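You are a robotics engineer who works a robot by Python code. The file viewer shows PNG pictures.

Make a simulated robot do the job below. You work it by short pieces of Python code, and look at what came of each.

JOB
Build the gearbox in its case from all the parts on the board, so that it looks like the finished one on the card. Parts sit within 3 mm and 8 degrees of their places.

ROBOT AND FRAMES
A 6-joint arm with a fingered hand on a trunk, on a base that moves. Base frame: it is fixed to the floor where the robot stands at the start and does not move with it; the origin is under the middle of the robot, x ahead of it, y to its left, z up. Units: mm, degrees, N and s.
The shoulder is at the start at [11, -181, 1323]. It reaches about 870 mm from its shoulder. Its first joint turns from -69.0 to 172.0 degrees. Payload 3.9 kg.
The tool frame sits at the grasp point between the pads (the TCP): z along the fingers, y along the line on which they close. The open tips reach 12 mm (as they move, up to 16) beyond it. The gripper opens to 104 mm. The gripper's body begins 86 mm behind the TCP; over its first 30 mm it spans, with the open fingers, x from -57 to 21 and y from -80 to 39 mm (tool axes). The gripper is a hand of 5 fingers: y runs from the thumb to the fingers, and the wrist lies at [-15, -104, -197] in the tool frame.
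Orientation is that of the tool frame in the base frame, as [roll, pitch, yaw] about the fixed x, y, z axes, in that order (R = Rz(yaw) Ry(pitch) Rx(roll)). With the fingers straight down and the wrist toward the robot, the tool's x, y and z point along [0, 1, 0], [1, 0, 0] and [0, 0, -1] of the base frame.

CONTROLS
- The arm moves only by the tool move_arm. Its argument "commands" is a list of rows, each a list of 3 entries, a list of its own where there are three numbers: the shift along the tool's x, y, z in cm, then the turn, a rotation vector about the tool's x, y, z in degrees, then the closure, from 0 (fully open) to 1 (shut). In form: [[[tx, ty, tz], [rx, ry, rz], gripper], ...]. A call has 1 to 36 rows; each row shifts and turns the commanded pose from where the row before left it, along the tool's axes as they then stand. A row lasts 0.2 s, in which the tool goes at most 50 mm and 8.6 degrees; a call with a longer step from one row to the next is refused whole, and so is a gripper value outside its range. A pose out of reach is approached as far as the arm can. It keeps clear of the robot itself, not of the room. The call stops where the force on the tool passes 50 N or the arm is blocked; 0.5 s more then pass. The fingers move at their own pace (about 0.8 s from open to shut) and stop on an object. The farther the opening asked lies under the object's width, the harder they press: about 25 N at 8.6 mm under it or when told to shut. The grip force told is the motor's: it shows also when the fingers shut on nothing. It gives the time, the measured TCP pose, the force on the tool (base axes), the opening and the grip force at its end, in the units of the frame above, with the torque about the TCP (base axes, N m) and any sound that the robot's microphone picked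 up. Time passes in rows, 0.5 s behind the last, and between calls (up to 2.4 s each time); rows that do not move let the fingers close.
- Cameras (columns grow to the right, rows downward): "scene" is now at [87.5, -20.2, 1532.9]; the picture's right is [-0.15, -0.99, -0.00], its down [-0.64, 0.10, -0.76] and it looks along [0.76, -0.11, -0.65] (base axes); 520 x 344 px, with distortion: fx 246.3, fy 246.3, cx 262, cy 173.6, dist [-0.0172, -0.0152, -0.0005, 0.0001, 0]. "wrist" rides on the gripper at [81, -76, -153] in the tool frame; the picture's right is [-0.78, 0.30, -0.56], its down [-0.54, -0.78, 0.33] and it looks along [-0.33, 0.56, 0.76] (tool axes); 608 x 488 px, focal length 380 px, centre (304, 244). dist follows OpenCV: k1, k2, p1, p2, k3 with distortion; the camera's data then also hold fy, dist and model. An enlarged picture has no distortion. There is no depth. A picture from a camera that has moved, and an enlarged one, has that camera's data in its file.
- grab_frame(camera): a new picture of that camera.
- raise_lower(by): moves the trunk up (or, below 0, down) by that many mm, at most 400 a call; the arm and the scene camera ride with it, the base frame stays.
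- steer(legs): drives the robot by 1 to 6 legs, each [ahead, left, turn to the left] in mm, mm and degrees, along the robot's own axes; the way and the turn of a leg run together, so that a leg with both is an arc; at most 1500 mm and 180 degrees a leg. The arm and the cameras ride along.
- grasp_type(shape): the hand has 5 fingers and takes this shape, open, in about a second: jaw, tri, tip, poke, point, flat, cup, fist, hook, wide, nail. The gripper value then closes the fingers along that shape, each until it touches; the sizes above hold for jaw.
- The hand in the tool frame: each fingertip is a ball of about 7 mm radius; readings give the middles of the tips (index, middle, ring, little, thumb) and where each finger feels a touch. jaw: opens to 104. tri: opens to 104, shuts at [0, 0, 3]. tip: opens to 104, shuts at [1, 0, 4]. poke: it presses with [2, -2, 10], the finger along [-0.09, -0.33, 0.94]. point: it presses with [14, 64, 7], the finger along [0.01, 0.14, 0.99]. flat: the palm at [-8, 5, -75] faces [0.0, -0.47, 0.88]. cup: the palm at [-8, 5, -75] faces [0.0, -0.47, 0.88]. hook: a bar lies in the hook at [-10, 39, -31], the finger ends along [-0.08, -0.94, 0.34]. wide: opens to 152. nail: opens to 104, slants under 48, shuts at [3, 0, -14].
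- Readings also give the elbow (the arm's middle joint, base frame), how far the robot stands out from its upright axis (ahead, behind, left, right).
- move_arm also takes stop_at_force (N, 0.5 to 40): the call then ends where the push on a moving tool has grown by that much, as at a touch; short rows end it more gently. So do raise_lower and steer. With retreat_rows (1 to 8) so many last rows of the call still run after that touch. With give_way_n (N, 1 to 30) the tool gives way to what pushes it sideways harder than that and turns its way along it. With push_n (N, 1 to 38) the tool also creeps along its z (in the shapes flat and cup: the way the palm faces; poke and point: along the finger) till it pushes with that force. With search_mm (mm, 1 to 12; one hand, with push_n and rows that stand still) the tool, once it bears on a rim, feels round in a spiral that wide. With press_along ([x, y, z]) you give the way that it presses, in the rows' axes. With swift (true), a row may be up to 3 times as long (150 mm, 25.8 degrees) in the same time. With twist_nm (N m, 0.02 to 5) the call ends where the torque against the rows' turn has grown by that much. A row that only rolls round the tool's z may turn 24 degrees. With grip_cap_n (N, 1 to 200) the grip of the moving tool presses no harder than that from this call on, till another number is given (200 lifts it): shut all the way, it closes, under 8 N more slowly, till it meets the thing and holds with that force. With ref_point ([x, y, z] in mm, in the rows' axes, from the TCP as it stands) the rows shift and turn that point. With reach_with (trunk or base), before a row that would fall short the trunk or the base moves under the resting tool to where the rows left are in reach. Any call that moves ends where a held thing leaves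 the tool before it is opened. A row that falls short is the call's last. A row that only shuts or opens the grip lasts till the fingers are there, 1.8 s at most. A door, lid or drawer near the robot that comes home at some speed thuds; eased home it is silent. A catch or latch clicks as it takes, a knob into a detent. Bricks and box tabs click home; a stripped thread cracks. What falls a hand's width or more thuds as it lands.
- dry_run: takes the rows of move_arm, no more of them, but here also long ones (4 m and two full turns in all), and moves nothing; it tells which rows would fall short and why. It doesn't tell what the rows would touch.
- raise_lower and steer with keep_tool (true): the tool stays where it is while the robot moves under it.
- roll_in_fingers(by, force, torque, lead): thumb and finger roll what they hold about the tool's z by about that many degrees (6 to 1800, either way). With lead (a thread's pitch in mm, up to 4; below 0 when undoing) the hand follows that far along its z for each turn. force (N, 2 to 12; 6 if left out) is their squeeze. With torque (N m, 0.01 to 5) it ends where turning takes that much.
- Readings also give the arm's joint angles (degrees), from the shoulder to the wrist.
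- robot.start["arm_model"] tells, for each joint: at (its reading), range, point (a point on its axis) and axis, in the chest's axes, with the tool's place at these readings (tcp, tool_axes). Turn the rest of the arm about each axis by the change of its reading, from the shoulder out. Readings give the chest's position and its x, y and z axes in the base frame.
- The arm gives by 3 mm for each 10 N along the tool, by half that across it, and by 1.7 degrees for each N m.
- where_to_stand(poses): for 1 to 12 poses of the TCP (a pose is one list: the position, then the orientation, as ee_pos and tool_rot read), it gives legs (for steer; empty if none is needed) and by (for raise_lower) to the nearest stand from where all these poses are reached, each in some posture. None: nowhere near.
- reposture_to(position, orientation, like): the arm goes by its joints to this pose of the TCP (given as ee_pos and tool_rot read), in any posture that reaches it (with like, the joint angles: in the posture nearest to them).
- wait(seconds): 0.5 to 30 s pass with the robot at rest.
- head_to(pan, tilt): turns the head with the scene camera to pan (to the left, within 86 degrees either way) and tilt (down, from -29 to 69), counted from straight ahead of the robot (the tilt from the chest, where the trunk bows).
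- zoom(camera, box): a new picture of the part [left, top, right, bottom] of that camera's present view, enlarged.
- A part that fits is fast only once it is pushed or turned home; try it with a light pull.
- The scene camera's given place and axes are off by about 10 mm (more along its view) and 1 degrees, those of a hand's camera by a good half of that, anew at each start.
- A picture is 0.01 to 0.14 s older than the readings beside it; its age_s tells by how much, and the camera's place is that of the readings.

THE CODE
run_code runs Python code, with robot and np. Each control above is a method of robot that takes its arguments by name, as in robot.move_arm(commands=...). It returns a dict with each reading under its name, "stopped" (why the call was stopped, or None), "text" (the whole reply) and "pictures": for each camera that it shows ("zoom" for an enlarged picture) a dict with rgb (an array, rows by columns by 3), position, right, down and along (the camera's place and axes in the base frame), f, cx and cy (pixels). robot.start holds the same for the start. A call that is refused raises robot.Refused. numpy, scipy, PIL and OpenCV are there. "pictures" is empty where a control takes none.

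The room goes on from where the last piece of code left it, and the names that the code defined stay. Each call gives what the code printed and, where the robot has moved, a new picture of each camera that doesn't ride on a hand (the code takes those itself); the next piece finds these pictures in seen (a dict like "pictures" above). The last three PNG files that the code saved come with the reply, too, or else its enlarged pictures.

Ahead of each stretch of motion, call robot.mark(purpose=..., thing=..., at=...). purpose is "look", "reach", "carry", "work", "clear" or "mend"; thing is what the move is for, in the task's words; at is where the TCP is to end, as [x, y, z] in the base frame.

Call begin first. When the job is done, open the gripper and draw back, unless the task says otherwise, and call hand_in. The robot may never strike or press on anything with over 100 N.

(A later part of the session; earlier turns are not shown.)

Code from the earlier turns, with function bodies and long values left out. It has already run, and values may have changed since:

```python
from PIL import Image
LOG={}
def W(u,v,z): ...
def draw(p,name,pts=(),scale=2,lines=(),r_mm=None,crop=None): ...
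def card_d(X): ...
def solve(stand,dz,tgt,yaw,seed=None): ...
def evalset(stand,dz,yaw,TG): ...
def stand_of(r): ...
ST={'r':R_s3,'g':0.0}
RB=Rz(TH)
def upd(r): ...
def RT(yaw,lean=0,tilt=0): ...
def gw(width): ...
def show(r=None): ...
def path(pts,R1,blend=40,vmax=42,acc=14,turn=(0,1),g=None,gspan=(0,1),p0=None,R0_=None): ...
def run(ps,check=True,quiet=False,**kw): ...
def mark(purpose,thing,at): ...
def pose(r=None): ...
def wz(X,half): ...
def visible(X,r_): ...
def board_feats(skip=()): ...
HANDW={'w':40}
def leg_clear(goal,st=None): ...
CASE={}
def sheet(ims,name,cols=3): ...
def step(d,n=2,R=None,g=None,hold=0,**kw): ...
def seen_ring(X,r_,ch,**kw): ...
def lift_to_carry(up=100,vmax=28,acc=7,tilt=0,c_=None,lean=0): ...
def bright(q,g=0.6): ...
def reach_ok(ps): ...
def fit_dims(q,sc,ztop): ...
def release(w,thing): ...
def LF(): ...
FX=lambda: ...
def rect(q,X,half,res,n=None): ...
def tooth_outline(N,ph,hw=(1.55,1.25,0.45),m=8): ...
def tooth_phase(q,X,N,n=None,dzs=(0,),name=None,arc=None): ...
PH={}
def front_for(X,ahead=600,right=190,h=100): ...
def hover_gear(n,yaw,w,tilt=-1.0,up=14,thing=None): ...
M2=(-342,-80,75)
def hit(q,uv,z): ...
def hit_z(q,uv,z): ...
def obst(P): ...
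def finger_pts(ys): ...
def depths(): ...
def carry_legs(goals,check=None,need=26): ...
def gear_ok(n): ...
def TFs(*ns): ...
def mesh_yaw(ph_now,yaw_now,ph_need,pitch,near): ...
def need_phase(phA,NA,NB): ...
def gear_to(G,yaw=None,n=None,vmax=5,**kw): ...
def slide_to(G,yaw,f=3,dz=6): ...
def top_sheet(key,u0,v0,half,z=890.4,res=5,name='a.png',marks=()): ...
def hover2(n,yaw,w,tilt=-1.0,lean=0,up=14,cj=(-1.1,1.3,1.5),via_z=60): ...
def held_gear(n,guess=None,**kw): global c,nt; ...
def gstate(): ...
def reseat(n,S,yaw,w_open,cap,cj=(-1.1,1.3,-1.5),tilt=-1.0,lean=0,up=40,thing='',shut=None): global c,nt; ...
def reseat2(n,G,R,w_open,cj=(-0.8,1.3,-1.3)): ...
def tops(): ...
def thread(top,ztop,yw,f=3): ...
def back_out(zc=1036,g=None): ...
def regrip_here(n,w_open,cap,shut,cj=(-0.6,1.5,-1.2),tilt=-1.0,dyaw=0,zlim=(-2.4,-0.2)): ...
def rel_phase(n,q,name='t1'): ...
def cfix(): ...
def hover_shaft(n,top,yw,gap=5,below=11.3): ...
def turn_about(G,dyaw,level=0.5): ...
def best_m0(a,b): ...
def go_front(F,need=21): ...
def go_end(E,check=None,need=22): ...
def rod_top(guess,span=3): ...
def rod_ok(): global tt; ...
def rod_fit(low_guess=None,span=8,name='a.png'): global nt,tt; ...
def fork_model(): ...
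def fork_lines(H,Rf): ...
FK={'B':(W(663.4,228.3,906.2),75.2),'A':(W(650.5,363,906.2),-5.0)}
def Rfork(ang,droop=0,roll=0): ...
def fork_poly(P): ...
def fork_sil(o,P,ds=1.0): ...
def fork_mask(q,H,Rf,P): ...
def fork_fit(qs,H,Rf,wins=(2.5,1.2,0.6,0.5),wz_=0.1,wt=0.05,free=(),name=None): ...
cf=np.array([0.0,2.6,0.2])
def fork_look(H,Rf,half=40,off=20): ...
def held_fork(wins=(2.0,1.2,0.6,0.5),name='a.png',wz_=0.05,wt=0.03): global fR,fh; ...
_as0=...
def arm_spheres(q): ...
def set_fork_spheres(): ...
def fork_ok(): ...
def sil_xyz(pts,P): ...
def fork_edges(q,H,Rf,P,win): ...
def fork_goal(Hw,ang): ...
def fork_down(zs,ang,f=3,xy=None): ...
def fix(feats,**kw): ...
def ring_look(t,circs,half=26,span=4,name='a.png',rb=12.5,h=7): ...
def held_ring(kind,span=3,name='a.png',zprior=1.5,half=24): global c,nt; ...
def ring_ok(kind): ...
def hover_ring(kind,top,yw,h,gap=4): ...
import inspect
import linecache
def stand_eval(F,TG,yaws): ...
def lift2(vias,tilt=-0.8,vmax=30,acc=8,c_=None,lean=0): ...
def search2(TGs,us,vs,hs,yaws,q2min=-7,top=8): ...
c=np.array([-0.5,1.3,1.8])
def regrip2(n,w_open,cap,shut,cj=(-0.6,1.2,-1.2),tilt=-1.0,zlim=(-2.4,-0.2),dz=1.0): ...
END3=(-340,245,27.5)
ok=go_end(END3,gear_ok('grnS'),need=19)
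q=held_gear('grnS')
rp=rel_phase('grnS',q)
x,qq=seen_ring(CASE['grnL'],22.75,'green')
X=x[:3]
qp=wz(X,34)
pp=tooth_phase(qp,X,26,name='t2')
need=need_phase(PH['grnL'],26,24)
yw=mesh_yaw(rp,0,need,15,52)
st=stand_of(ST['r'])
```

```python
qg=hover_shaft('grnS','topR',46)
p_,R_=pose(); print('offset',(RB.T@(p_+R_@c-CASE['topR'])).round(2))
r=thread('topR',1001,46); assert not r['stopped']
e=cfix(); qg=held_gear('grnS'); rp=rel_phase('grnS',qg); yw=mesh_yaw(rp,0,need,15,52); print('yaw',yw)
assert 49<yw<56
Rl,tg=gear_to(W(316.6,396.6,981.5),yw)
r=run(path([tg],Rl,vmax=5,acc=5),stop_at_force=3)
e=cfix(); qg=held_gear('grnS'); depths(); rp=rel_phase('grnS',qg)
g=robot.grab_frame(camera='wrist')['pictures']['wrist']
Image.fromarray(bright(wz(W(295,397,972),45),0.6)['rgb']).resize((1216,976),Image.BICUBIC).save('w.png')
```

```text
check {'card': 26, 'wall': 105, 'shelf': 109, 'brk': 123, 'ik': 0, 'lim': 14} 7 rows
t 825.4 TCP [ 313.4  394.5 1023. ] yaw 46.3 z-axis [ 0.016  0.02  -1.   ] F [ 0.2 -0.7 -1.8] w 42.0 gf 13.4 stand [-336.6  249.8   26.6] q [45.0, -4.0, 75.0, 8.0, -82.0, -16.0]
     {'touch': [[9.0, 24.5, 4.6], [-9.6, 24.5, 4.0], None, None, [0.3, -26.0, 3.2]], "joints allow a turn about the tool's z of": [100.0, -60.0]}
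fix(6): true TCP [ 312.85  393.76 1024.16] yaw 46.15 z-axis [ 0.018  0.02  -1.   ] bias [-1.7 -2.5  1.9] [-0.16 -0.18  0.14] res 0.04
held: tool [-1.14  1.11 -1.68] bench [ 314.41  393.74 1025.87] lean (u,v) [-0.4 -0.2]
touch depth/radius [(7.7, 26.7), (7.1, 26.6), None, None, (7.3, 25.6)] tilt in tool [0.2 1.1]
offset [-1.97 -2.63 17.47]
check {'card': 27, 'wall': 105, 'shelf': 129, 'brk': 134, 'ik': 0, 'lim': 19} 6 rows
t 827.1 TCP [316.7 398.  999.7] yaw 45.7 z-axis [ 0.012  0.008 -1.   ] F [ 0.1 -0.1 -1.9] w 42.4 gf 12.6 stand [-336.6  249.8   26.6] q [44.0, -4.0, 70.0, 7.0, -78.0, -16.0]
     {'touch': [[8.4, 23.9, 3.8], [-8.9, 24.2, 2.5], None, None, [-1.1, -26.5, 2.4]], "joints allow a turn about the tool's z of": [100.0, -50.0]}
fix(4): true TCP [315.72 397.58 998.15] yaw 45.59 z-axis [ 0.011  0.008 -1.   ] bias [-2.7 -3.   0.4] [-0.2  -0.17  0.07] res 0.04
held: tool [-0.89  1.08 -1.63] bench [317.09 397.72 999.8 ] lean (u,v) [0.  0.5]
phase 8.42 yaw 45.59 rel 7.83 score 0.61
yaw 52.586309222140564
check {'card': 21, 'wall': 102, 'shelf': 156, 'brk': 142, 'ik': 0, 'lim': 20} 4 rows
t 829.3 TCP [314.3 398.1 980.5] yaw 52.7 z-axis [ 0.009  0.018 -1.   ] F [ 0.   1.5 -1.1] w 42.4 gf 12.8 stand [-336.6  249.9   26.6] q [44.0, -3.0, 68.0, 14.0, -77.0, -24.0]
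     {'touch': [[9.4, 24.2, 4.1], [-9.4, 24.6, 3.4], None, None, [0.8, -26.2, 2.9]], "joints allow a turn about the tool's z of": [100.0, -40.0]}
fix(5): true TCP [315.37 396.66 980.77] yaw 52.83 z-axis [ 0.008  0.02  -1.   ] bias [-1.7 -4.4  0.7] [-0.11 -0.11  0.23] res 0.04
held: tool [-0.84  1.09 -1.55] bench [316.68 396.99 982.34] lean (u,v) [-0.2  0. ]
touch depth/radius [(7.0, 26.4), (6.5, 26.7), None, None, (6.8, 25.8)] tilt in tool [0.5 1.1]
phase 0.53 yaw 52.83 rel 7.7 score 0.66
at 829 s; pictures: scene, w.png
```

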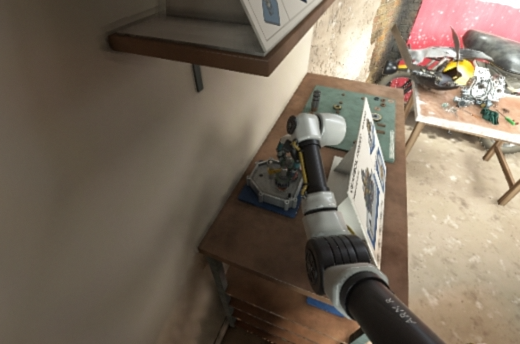

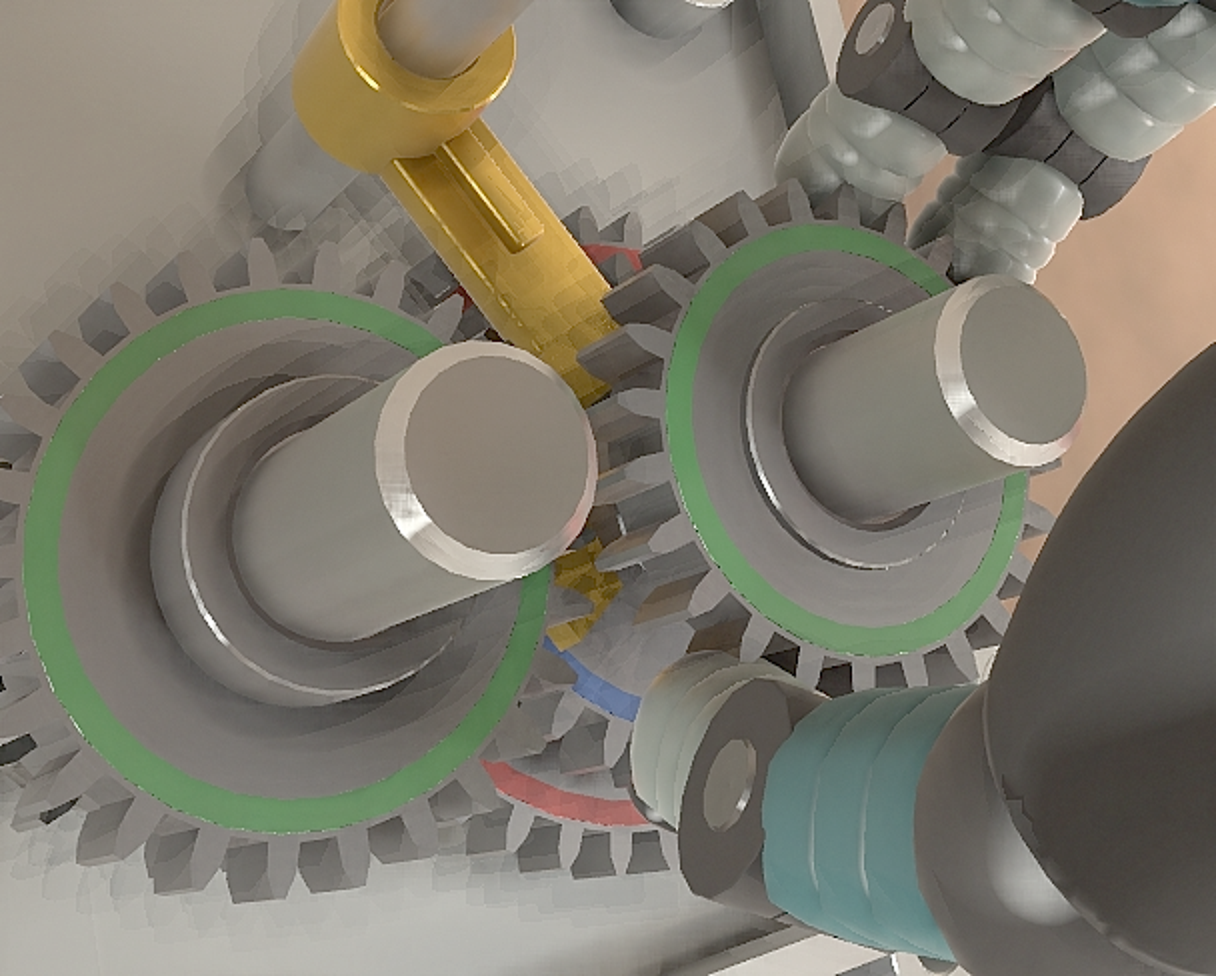

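```python
p_,R_=pose(); t=W(316.6,396.7,972.0)-R_@c
ps=[(np.r_[t[:2],z],R_,ST['g']) for z in np.linspace(p_[2],t[2],5)[1:]]
r=run(ps,stop_at_force=3)
e=cfix(); qg=held_gear('grnS'); depths(); rp=rel_phase('grnS',qg)
p_,R_=pose(); assert (p_+R_@c)[2]<975
r=release(55.5,'small green gear')
r=back_out(1036)
e=cfix()
x,q=seen_ring(W(316.9,396.7,968),20.75,'green'); CASE['grnS']=x[:3].copy()
x,q=seen_ring(CASE['grnL'],22.75,'green'); tops()
Image.fromarray(bright(wz(W(292,405,965),55),0.6)['rgb']).resize((1216,976),Image.BICUBIC).save('w.png')
```

```text
check {'card': 20, 'wall': 102, 'shelf': 168, 'brk': 158, 'ik': 0, 'lim': 21} 4 rows
t 830.5 TCP [316.6 395.5 968.5] yaw 52.8 z-axis [ 0.006  0.021 -1.   ] F [ 0.7  0.4 -0.7] w 42.8 gf 13.1 stand [-336.6  249.8   26.6] q [44.0, -2.0, 67.0, 14.0, -76.0, -24.0]
     {'touch': [[8.2, 23.8, 4.1], [-9.3, 23.5, 2.6], None, None, [0.6, -25.8, 2.5]], "joints allow a turn about the tool's z of": [100.0, -40.0]}
fix(5): true TCP [315.36 396.36 969.71] yaw 52.82 z-axis [ 0.006  0.021 -1.   ] bias [-2.9 -3.5  1.9] [-0.09 -0.08  0.22] res 0.04
held: tool [-0.75  1.11 -1.54] bench [316.62 396.76 971.27] lean (u,v) [-0.1 -0. ]
touch depth/radius [(7.0, 25.6), (5.7, 25.7), None, None, (6.4, 25.4)] tilt in tool [0.5 1.1]
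phase 0.5 yaw 52.82 rel 7.69 score 0.37
check {'card': 20, 'wall': 98, 'shelf': 176, 'brk': 162, 'ik': 0, 'lim': 21} 1 rows
t 831.8 TCP [315.1 396.5 969.7] yaw 52.7 z-axis [ 0.006  0.021 -1.   ] F [-0.6  0.4 -0.1] w 55.5 gf 0.0 stand [-336.6  249.8   26.6] q [44.0, -2.0, 67.0, 14.0, -76.0, -24.0]
     {'mean force': [-0.15, 0.02, -0.69], "joints allow a turn about the tool's z of": [100.0, -40.0]}
check {'card': 15, 'wall': 98, 'shelf': 104, 'brk': 129, 'ik': 0, 'lim': 13} 10 rows
t 834.2 TCP [ 232.6  314.5 1061.6] yaw 16.4 z-axis [-0.003  0.002 -1.   ] F [ 0.6 -0.4  0. ] w 55.5 gf 0.0 stand [-336.6  249.8   26.6] q [32.0, -10.0, 103.0, -16.0, -98.0, 5.0]
     {"joints allow a turn about the tool's z of": [10.0, -80.0]}
fix(7): true TCP [ 234.39  316.31 1059.69] yaw 16.52 z-axis [-0.002  0.002 -1.   ] bias [-1.2 -1.7 -0. ] [-0.14 -0.14  0.3 ] res 0.05
held: tool [ 53.28 102.06  91.09] bench [316.88 396.55 968.54] lean deg (u,v) [-0.1 -0.1] res 0.03 90
held: tool [67.5  54.93 91.43] bench [267.65 396.79 968.31] lean deg (u,v) [-0.1 -0. ] res 0.02 103
topL [ 266.77  396.35 1008.4 ] 0.17 [60]
topR [ 316.01  396.65 1008.4 ] 0.08 [66]
at 834 s; pictures: scene, w.png
```

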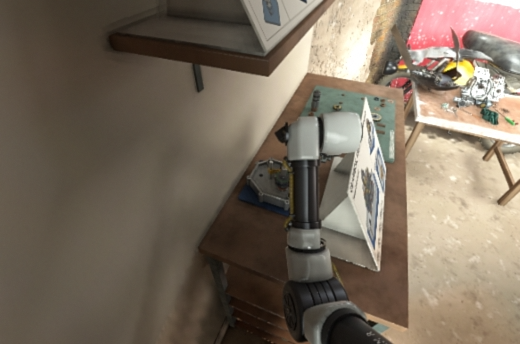

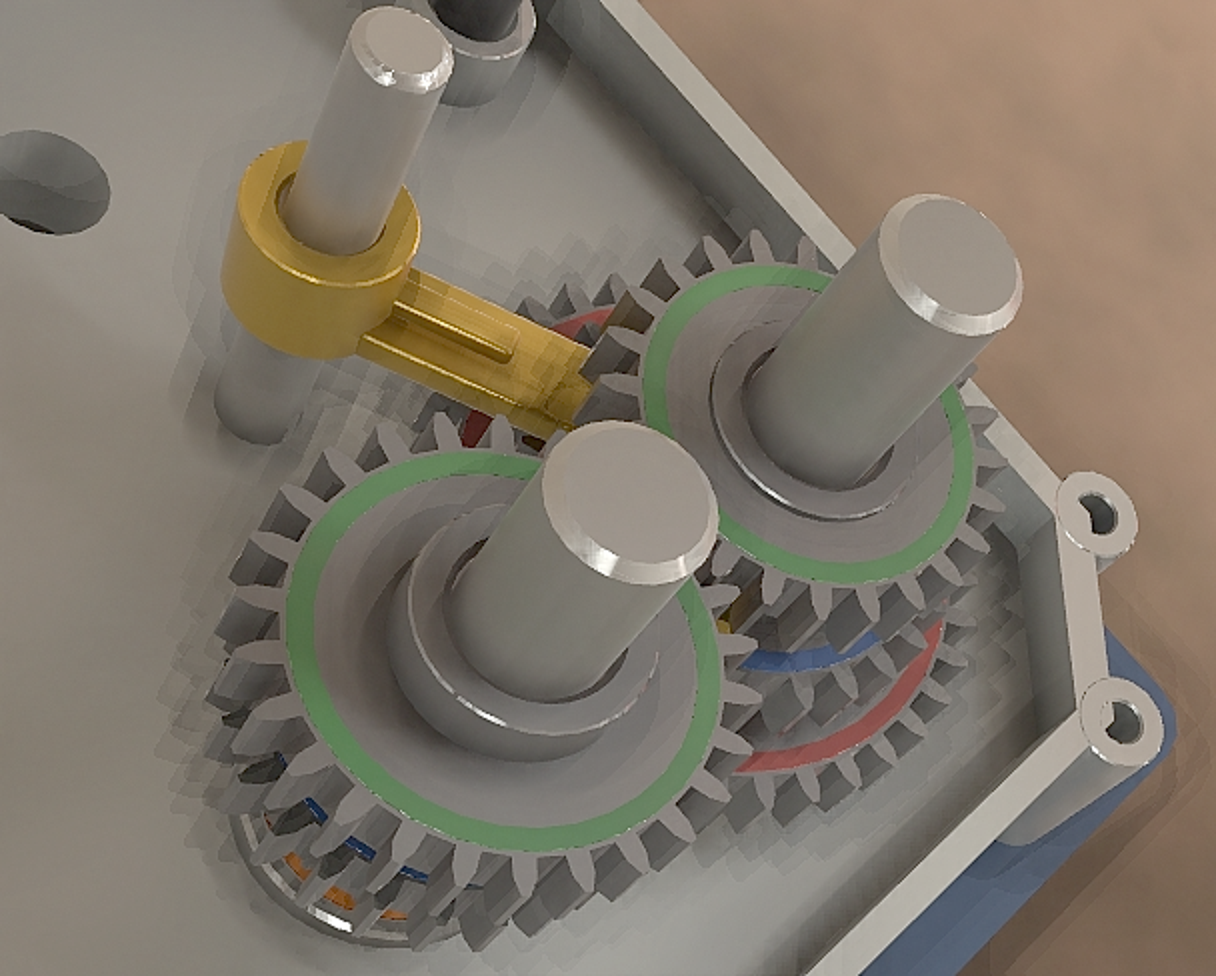

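```python
HANDW['w']=56
for F in [(760,-370,118),(740,-360,114),(700,-350,110),(660,-350,106)]:
    m=best_m0(np.array(M2,float),F); print(F,evalset(F,0,130,[(650,362,1000),(650,362,903)]),m,leg_clear(F,np.array(m,float))[0])
```

```text
(760, -370, 118) (80, 27, {'card': 80, 'wall': 123, 'shelf': 168, 'brk': 506}, [55.0, 4.0, 50.0, 12.0, -69.0, -15.0]) (np.float64(-335.0), np.float64(-670.0), np.float64(72.0)) {'card': 39, 'wall': 284, 'brk': 571, 'shelf': 237, 'base': 86, 'basewall': 69, 'shafts': 148}
(740, -360, 114) (80, 24, {'card': 80, 'wall': 123, 'shelf': 167, 'brk': 506}, [54.0, 1.0, 52.0, 12.0, -70.0, -17.0]) (np.float64(-335.0), np.float64(-645.0), np.float64(72.0)) {'card': 37, 'wall': 269, 'brk': 568, 'shelf': 227, 'base': 76, 'basewall': 69, 'shafts': 135}
(700, -350, 110) (80, 23, {'card': 80, 'wall': 123, 'shelf': 164, 'brk': 506}, [52.0, 1.0, 56.0, 13.0, -73.0, -20.0]) (np.float64(-335.0), np.float64(-600.0), np.float64(69.0)) {'card': 31, 'wall': 257, 'brk': 558, 'shelf': 220, 'base': 66, 'basewall': 69, 'shafts': 125}
(660, -350, 106) (80, 23, {'card': 80, 'wall': 123, 'shelf': 161, 'brk': 506}, [53.0, 0.0, 54.0, 15.0, -74.0, -24.0]) (np.float64(-335.0), np.float64(-600.0), np.float64(69.0)) {'card': 30, 'wall': 259, 'brk': 554, 'shelf': 222, 'base': 66, 'basewall': 69, 'shafts': 126}
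at 834 s; pictures: none, as the robot has not moved
```

```python
mark('reach','upper fork',FK['A'][0])
ok=go_front((762,-372,117.5)); print(ok); show()
e=fix(board_feats())
BORE=True
H,ang=FK['A']; H=np.r_[H[:2],906.4]; print(visible(H,12))
q=wz(H+Rfork(ang)@[25,0,-8],55)
draw(bright(q,0.8),'a.png',lines=fork_lines(H,Rfork(ang)),scale=2)
```

```text
drove [-266.9, -210.4, 48.39] -> [-281.9, -211.7, 49.1] stand [-348.1  -91.9   75.7] clear {'card': 39, 'wall': 92, 'brk': 117, 'shelf': 101, 'base': 53, 'basewall': 18, 'shafts': 314} t 837.5  {} gf 0.1
drove [-551.8, -173.4, -3.71] -> [-549.0, -183.3, -3.3] stand [-322.6 -670.1   72.4] clear {'card': 49, 'wall': 101, 'brk': 179, 'shelf': 115, 'base': 76, 'basewall': 56, 'shafts': 566} t 841.1  {} gf 0.1
drove [208.6, -1135.4, 45.09] -> [212.4, -1112.8, 45.8] stand [ 737.1 -363.9  118.2] clear {'card': 44, 'wall': 286, 'brk': 576, 'shelf': 238, 'base': 88, 'basewall': 81, 'shafts': 149} t 847.5  {'cut short': 'leg 1'} gf 0.2
True
t 847.5 TCP [ 651.1  202.2 1060.9] yaw 107.9 z-axis [-0.002 -0.006 -1.   ] F [-0.1 -0.2 -1. ] w 55.5 gf 0.2 stand [ 737.1 -363.9  118.2] q [32.0, -10.0, 103.0, -17.0, -98.0, 5.0]
     {'cut short': 'leg 1'}
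   no features
False
at 847 s; pictures: scene, a.png
```

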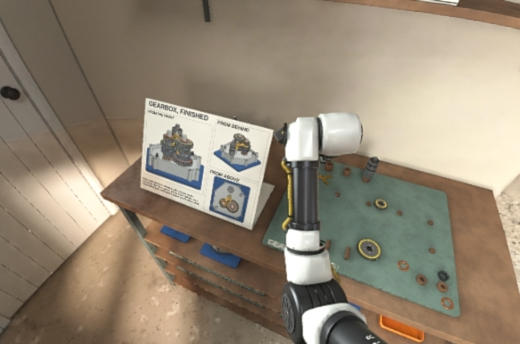

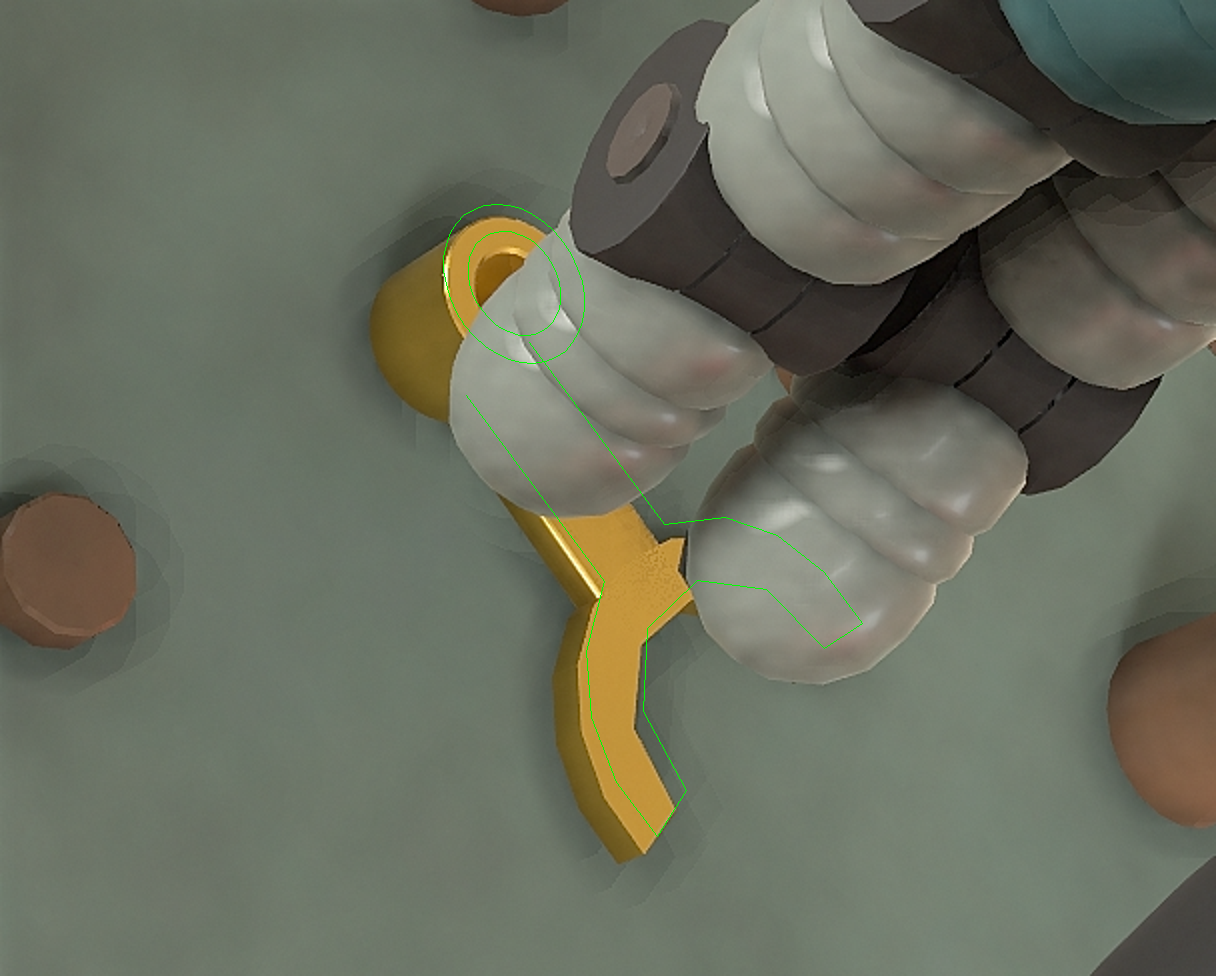

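```python
print([l for l in ST['r']['text'].split('\n') if 'cut' in l or 'stop' in l])
Rf=Rfork(ang); R=RT(ang+135,0,-3); tg=H-R@cf; HANDW['w']=28
ps=path([tg+[0,0,70]+RB@[6,-20,0],tg+[0,0,20]],R,g=gw(28),gspan=(0,0.7),vmax=35,acc=10,turn=(0,0.85))
print(reach_ok(ps+[(tg,R,gw(26))]))
r=run(ps)
q=fork_look(H,Rf,46,22); H,Rf,_,a1=fork_fit([q],H,Rf,wins=(4,2.5,1.2,0.6,0.5),wz_=10,wt=10,name='a.png')
g=robot.grab_frame(camera='wrist')['pictures']['wrist']
Image.fromarray(bright(g,0.8)['rgb']).resize((1216,976),Image.BICUBIC).save('w.png')
```

```text
['cut short: leg 1']
True
check {'card': 80, 'wall': 127, 'shelf': 202, 'brk': 532, 'ik': 0, 'lim': 15} 9 rows
t 849.7 TCP [652.1 363.2 927.2] yaw 129.8 z-axis [-0.037  0.044 -0.998] F [ 0.4  0.3 -0.4] w 25.4 gf 0.0 stand [ 737.1 -363.9  118.2] q [48.0, 7.0, 50.0, 16.0, -59.0, -19.0]
     {"joints allow a turn about the tool's z of": [70.0, -20.0]}
fork hub [650.91 364.4  906.4 ] dir -7.11 droop -0.0 roll 0.0 n 202 res 0.077 sd [0.02 0.02 0.01 0.01 0.01 0.03] {}
at 850 s; pictures: scene, a.png, w.png
```

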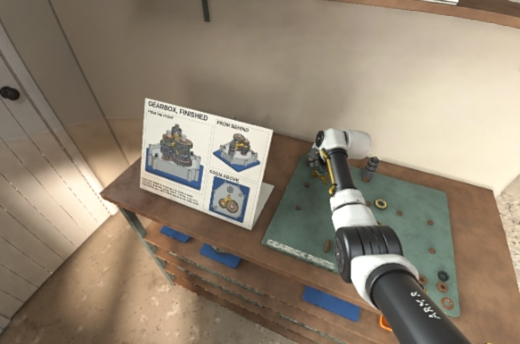

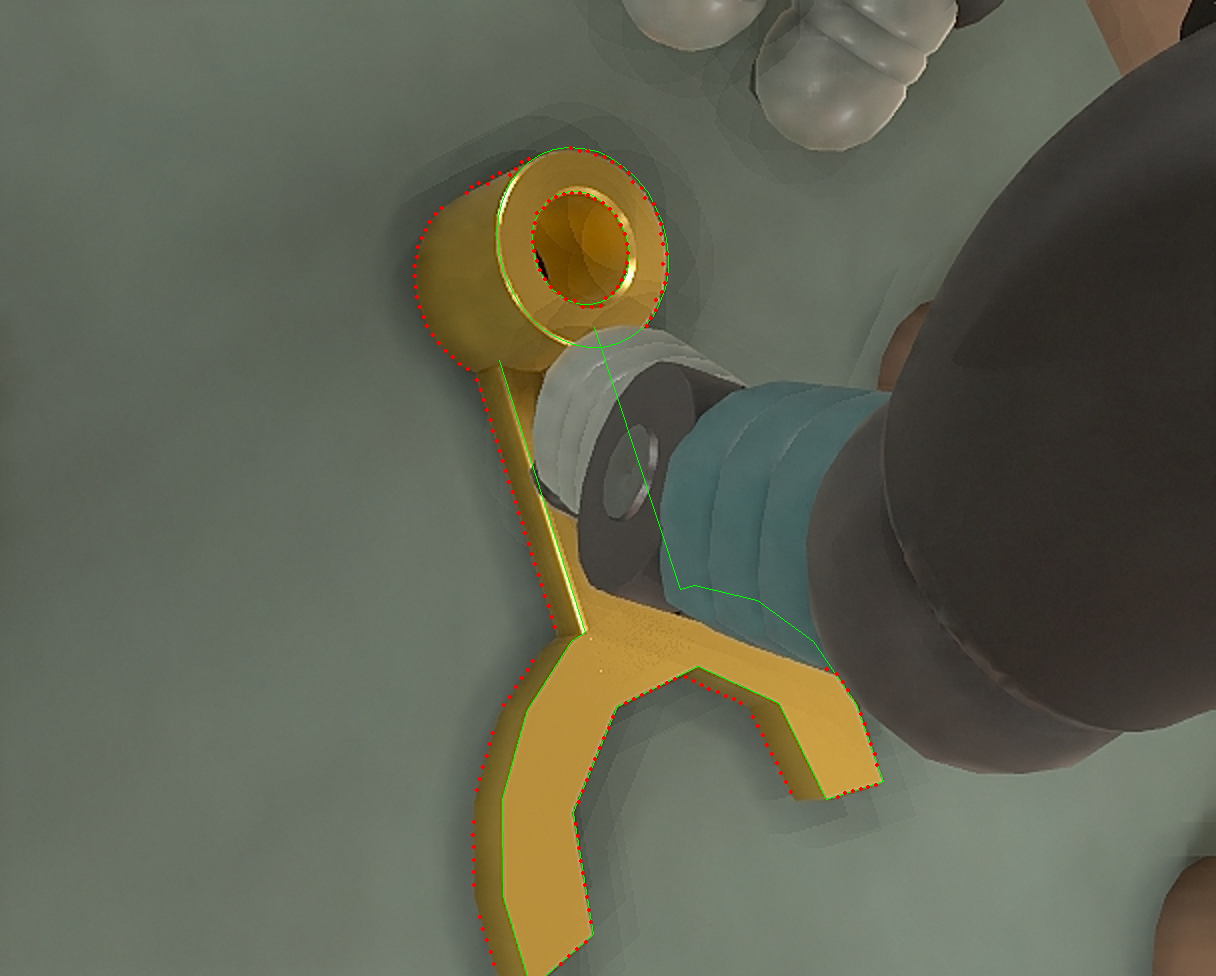

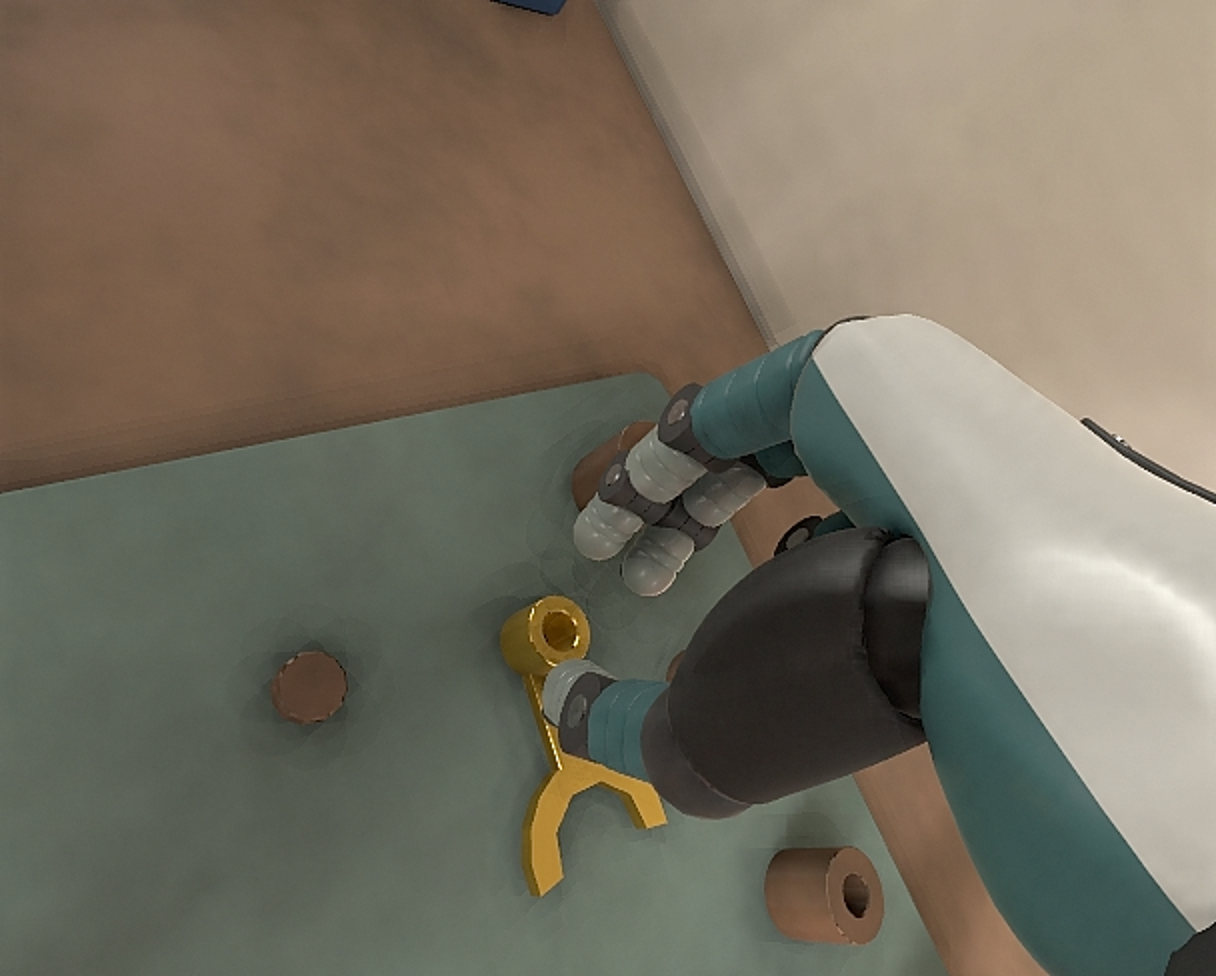

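```python
H2,Rf2,_,a2=fork_fit([q],H,Rf,wins=(0.6,0.5),wz_=0.02,wt=10); 
if abs(H2[2]-906.4)<3: H,Rf,a1=H2,Rf2,a2
R=RT(a1+135,0,-3); tg=H-R@cf
r=run(path([tg],R,g=gw(27),vmax=7,acc=4),stop_at_force=3)
q=fork_look(H,Rf,46,22); H,Rf,_,a1=fork_fit([q],H,Rf,wins=(2.5,1.2,0.6,0.5),wz_=0.05,wt=10,name='a.png')
p_,R_=pose(); print('hub in tool',(R_.T@(H-p_)).round(2),r['fingertips'],r.get('touch'))
```

```text
fork hub [650.87 364.26 906.61] dir -7.1 droop -0.0 roll 0.0 n 201 res 0.076 sd [0.05 0.06 0.11 0.01 0.01 0.03] {}
check {'card': 82, 'wall': 125, 'shelf': 245, 'brk': 542, 'ik': 0, 'lim': 30} 4 rows
t 851.2 TCP [652.1 361.8 906.5] yaw 128.2 z-axis [-0.03   0.041 -0.999] F [ 0.4 -0.4 -0.4] w 26.3 gf 0.0 stand [ 737.1 -363.9  118.2] q [47.0, 6.0, 47.0, 15.0, -55.0, -17.0]
     {"joints allow a turn about the tool's z of": [70.0, -20.0]}
fork hub [650.42 363.65 906.18] dir -6.87 droop -0.0 roll 0.0 n 149 res 0.077 sd [0.05 0.08 0.12 0.01 0.01 0.04] {}
hub in tool [0.14 2.46 0.44] [[8.6, 21.4, 5.3], [-9.1, 20.6, 4.2], [-25.5, -7.2, -54.3], [-37.2, -7.9, -62.1], [-0.1, -22.4, 2.8]] None
at 851 s; pictures: scene, a.png
```

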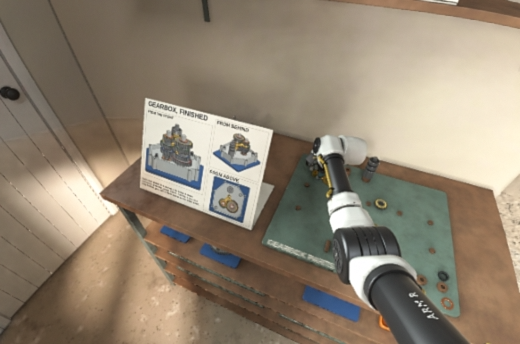

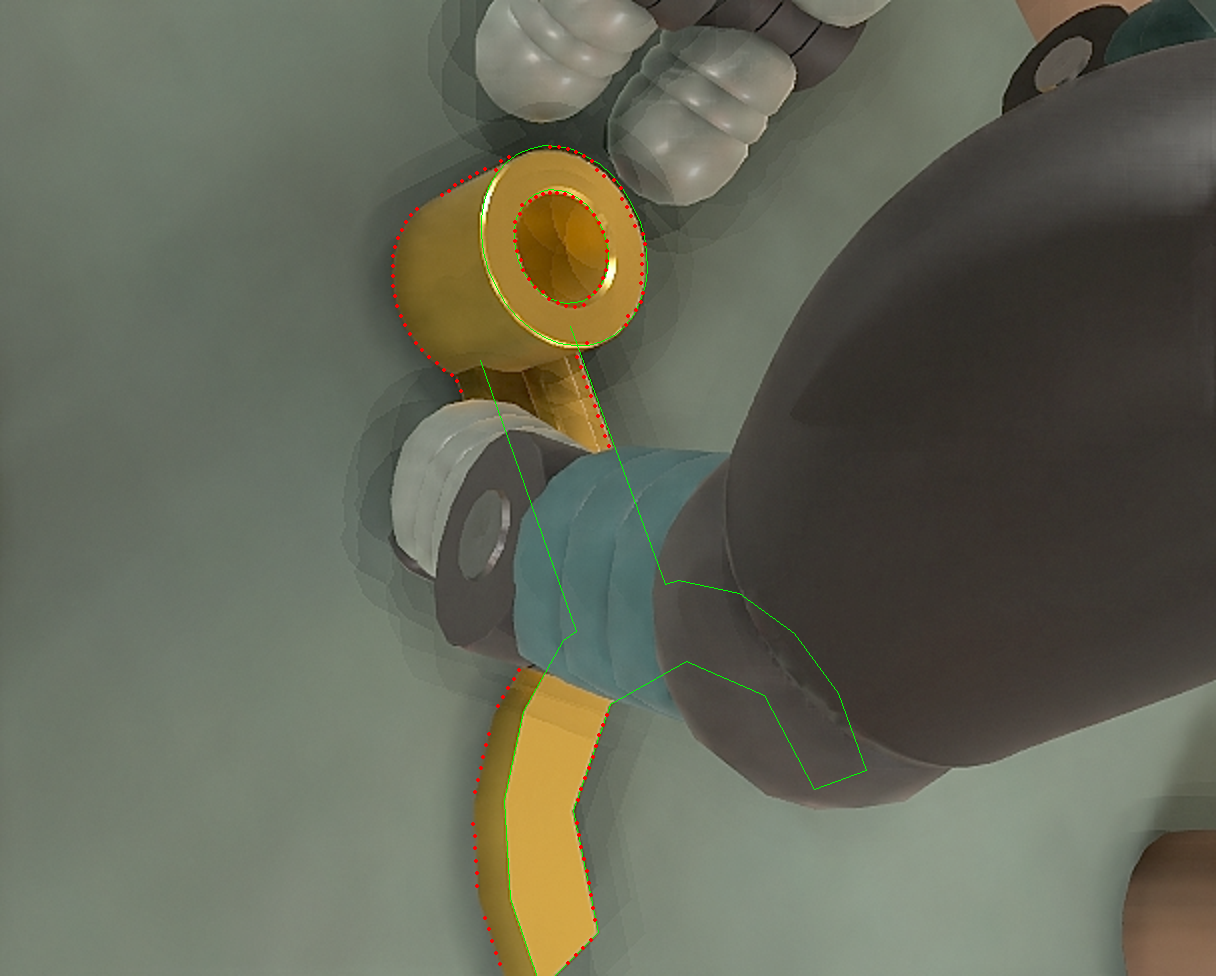

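```python
FKH,FKO=46,27
fh=R_.T@(H-p_); fR=R_.T@Rf
r=run([(p_,R_,gw(2))],grip_cap_n=11); print(r['fingertips']); HANDW['w']=12
H,Rf,a=held_fork()
t_=r.get('touch'); assert t_ and t_[4] and (t_[0] or t_[1])
mark('carry','upper fork',W(291.8,444.5,985))
r=step([0,0,20],n=3,hold=2); H,Rf,a=held_fork(name='b.png',wins=(3,2,1.2,0.6,0.5))
```

```text
check {'card': 82, 'wall': 126, 'shelf': 262, 'brk': 550, 'ik': 0, 'lim': 30} 1 rows
t 852.3 TCP [654.9 360.4 908.1] yaw 128.0 z-axis [-0.03   0.041 -0.999] F [1.1 0.4 0.4] w 8.6 gf 7.7 stand [ 737.1 -363.9  118.2] q [47.0, 6.0, 47.0, 15.0, -56.0, -17.0]
     {'mean force': [-0.08, -0.1, 0.22], 'touch': [[7.0, 5.7, 3.4], [-4.4, 6.2, 3.8], None, None, [-0.2, -10.7, 2.5]], "joints allow a turn about the tool's z of": [70.0, -20.0]}
[[10.1, 10.6, 4.6], [-9.3, 9.0, 3.9], [-25.3, -6.9, -56.5], [-36.3, -8.0, -63.2], [-1.0, -16.2, 3.1]]
fork hub [654.88 359.84 907.51] dir -3.26 droop 0.1 roll 0.1 n 162 res 0.056 sd [0.05 0.1  0.14 0.14 0.11 0.08] {}
   in tool [ 0.3  -0.47  0.56] rel -131.28
check {'card': 84, 'wall': 128, 'shelf': 243, 'brk': 543, 'ik': 0, 'lim': 30} 5 rows
t 853.5 TCP [653.2 361.3 926.5] yaw 128.0 z-axis [-0.03   0.041 -0.999] F [-0.4 -0.1 -0.4] w 7.5 gf 8.4 stand [ 737.1 -363.9  118.2] q [47.0, 6.0, 51.0, 15.0, -59.0, -16.0]
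     {'mean force': [0.24, 0.42, -0.79], 'touch': [[5.9, 6.9, 5.4], [-4.6, 6.3, 3.4], None, None, [1.4, -10.9, 2.9]], "joints allow a turn about the tool's z of": [70.0, -20.0]}
fork hub [652.67 361.   925.29] dir -4.76 droop -1.1 roll 0.8 n 167 res 0.059 sd [0.05 0.11 0.15 0.14 0.12 0.09] {}
   in tool [0.65 0.04 1.22] rel -132.77
at 854 s; pictures: scene, a.png, b.png
```

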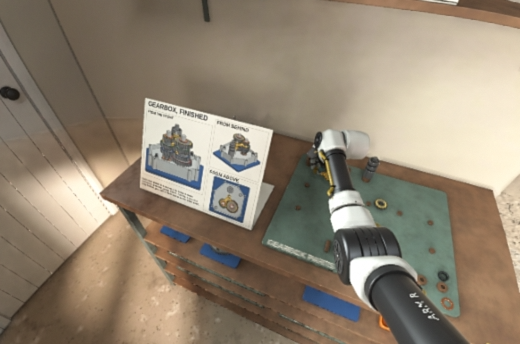

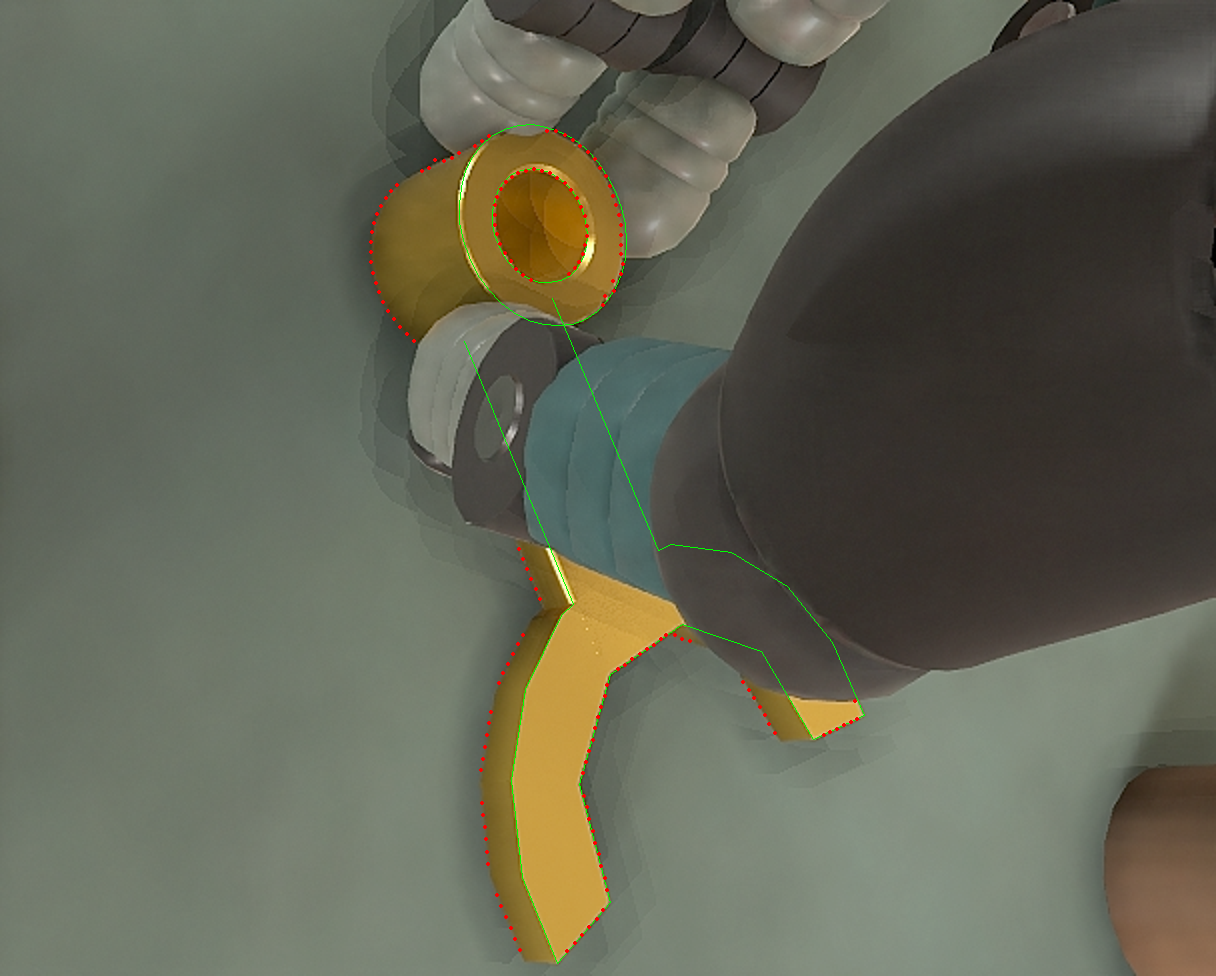

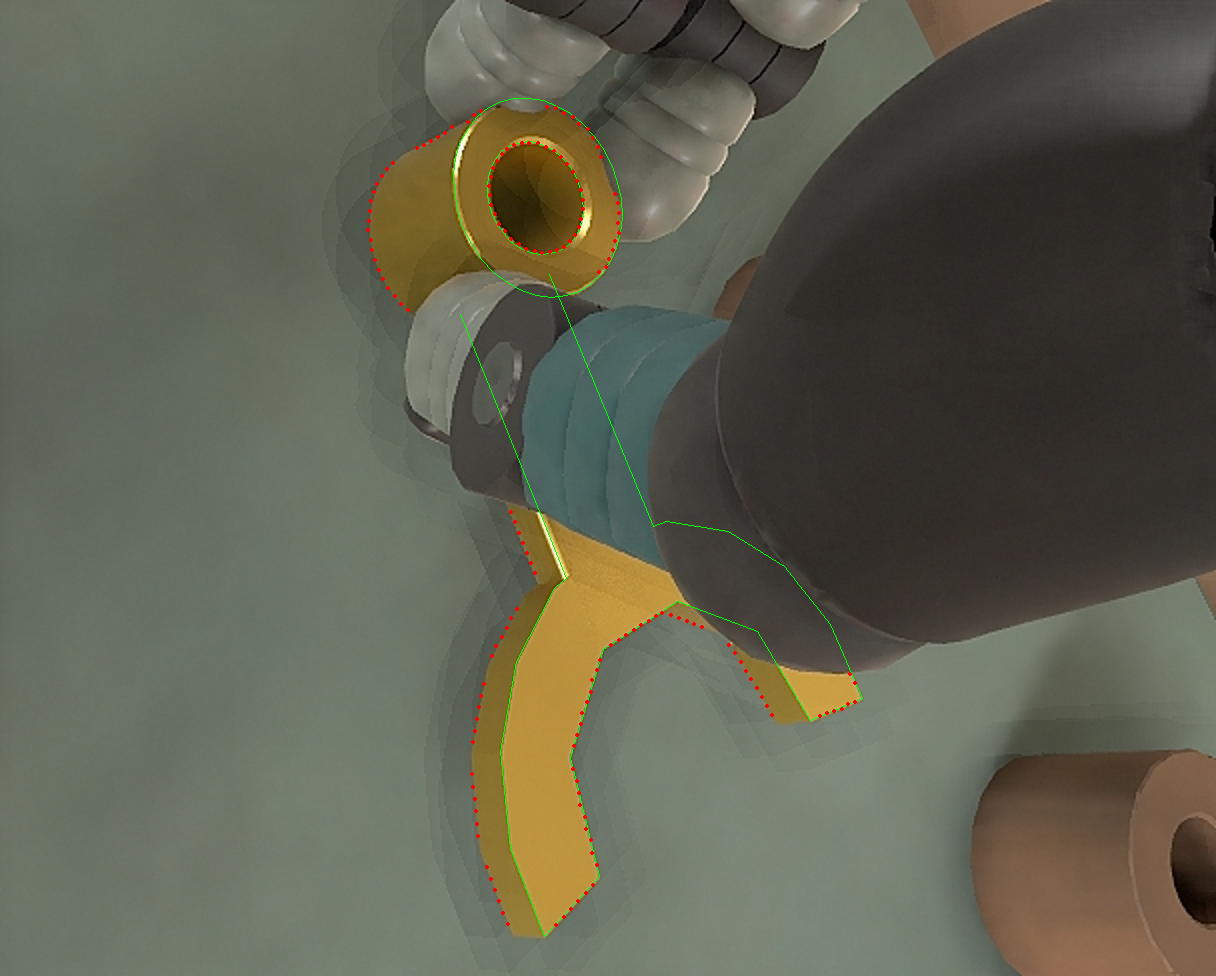

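```python
set_fork_spheres()
r=lift_to_carry(up=60,tilt=-3,vmax=28,acc=7); H,Rf,a=held_fork(wins=(3,2,1.2,0.6,0.5)); print(r['fingertips'])
set_fork_spheres()
for st in [(-338,226,35),(-338,214,35),(-338,226,37),(-338,200,37)]:
    print(st,[(y,evalset(st,0,y,[(291,444,1040),(291,444,984)])) for y in (15.5,)],leg_clear(st,np.array(M2,float))[0])
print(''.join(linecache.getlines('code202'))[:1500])
```

```text
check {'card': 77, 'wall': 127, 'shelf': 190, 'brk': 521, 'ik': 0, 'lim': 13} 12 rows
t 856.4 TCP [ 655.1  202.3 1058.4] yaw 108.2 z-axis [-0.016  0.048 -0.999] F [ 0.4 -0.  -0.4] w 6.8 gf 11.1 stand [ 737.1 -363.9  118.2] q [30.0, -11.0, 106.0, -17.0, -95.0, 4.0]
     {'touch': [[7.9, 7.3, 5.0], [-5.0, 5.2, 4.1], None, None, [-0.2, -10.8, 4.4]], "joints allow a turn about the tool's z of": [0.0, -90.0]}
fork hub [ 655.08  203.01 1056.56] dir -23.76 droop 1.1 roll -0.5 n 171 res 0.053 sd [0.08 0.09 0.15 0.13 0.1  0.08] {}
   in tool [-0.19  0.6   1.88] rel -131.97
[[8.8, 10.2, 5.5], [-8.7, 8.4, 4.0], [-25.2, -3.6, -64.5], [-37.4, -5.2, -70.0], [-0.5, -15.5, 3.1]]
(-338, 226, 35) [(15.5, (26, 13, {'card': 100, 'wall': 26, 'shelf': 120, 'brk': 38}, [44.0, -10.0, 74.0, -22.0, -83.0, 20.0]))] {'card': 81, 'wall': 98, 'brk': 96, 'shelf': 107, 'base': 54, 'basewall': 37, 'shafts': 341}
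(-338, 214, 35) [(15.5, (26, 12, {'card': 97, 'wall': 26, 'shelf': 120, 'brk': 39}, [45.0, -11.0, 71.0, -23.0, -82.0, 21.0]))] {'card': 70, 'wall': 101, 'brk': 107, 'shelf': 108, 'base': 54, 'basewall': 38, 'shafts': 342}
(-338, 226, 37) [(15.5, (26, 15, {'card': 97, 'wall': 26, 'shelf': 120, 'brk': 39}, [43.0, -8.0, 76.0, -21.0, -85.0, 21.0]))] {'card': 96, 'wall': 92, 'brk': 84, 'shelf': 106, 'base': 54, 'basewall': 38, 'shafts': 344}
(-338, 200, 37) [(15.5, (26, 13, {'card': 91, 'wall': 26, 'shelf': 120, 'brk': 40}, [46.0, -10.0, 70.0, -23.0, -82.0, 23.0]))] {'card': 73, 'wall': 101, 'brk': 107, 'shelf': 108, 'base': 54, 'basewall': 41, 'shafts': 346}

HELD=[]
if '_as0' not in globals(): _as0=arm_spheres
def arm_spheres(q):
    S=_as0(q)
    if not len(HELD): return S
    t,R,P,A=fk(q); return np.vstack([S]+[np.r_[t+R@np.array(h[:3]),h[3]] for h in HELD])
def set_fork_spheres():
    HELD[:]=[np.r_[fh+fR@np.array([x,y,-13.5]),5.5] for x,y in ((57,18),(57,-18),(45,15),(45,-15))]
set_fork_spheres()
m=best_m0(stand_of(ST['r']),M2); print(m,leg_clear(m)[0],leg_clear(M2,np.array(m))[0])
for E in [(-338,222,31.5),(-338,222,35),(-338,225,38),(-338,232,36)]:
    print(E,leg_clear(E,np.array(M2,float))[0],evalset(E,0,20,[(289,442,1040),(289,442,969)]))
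at 856 s; pictures: scene, a.png
```

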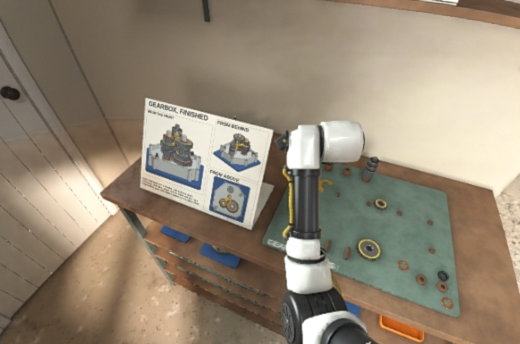

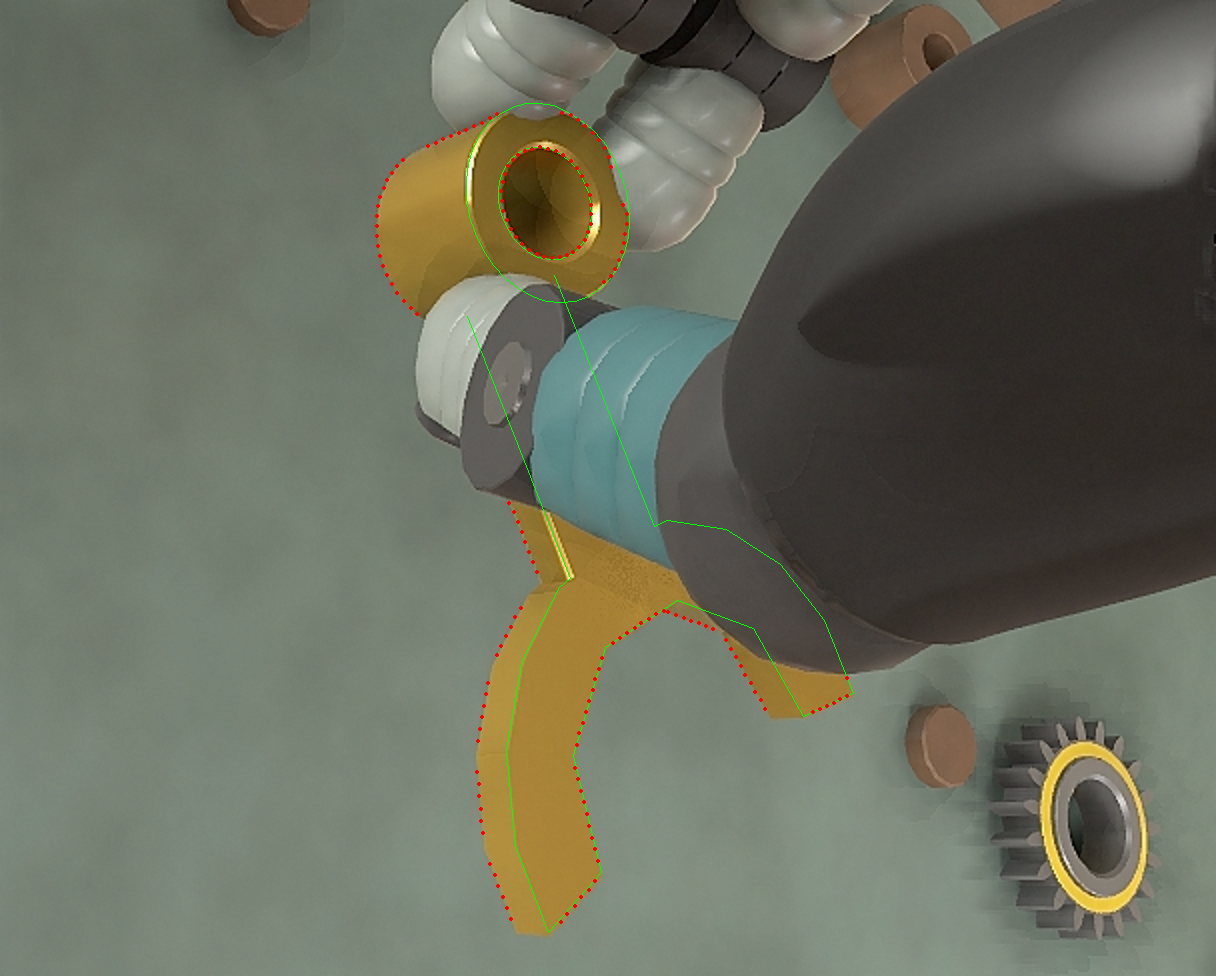

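```python
r=upd(robot.wait(seconds=2.5)); H,Rf,a=held_fork(name=None); print(r['grasp_force'],r['gripper_width'],r['touch'],r['fingertips'])
```

```text
fork hub [ 653.84  203.3  1057.61] dir -23.53 droop 1.2 roll -0.7 n 169 res 0.042 sd [0.08 0.09 0.15 0.13 0.1  0.08] {}
   in tool [-0.16  0.56  1.72] rel -131.74
10.4 6.8 [[6.3, 7.2, 5.5], [-5.6, 4.6, 4.6], None, None, [0.2, -10.8, 4.6]] [[8.8, 10.2, 5.5], [-8.9, 9.9, 3.5], [-25.2, -3.6, -64.5], [-37.4, -5.2, -70.0], [-0.5, -15.5, 3.1]]
at 859 s; pictures: scene, 2133_zoom.png
```

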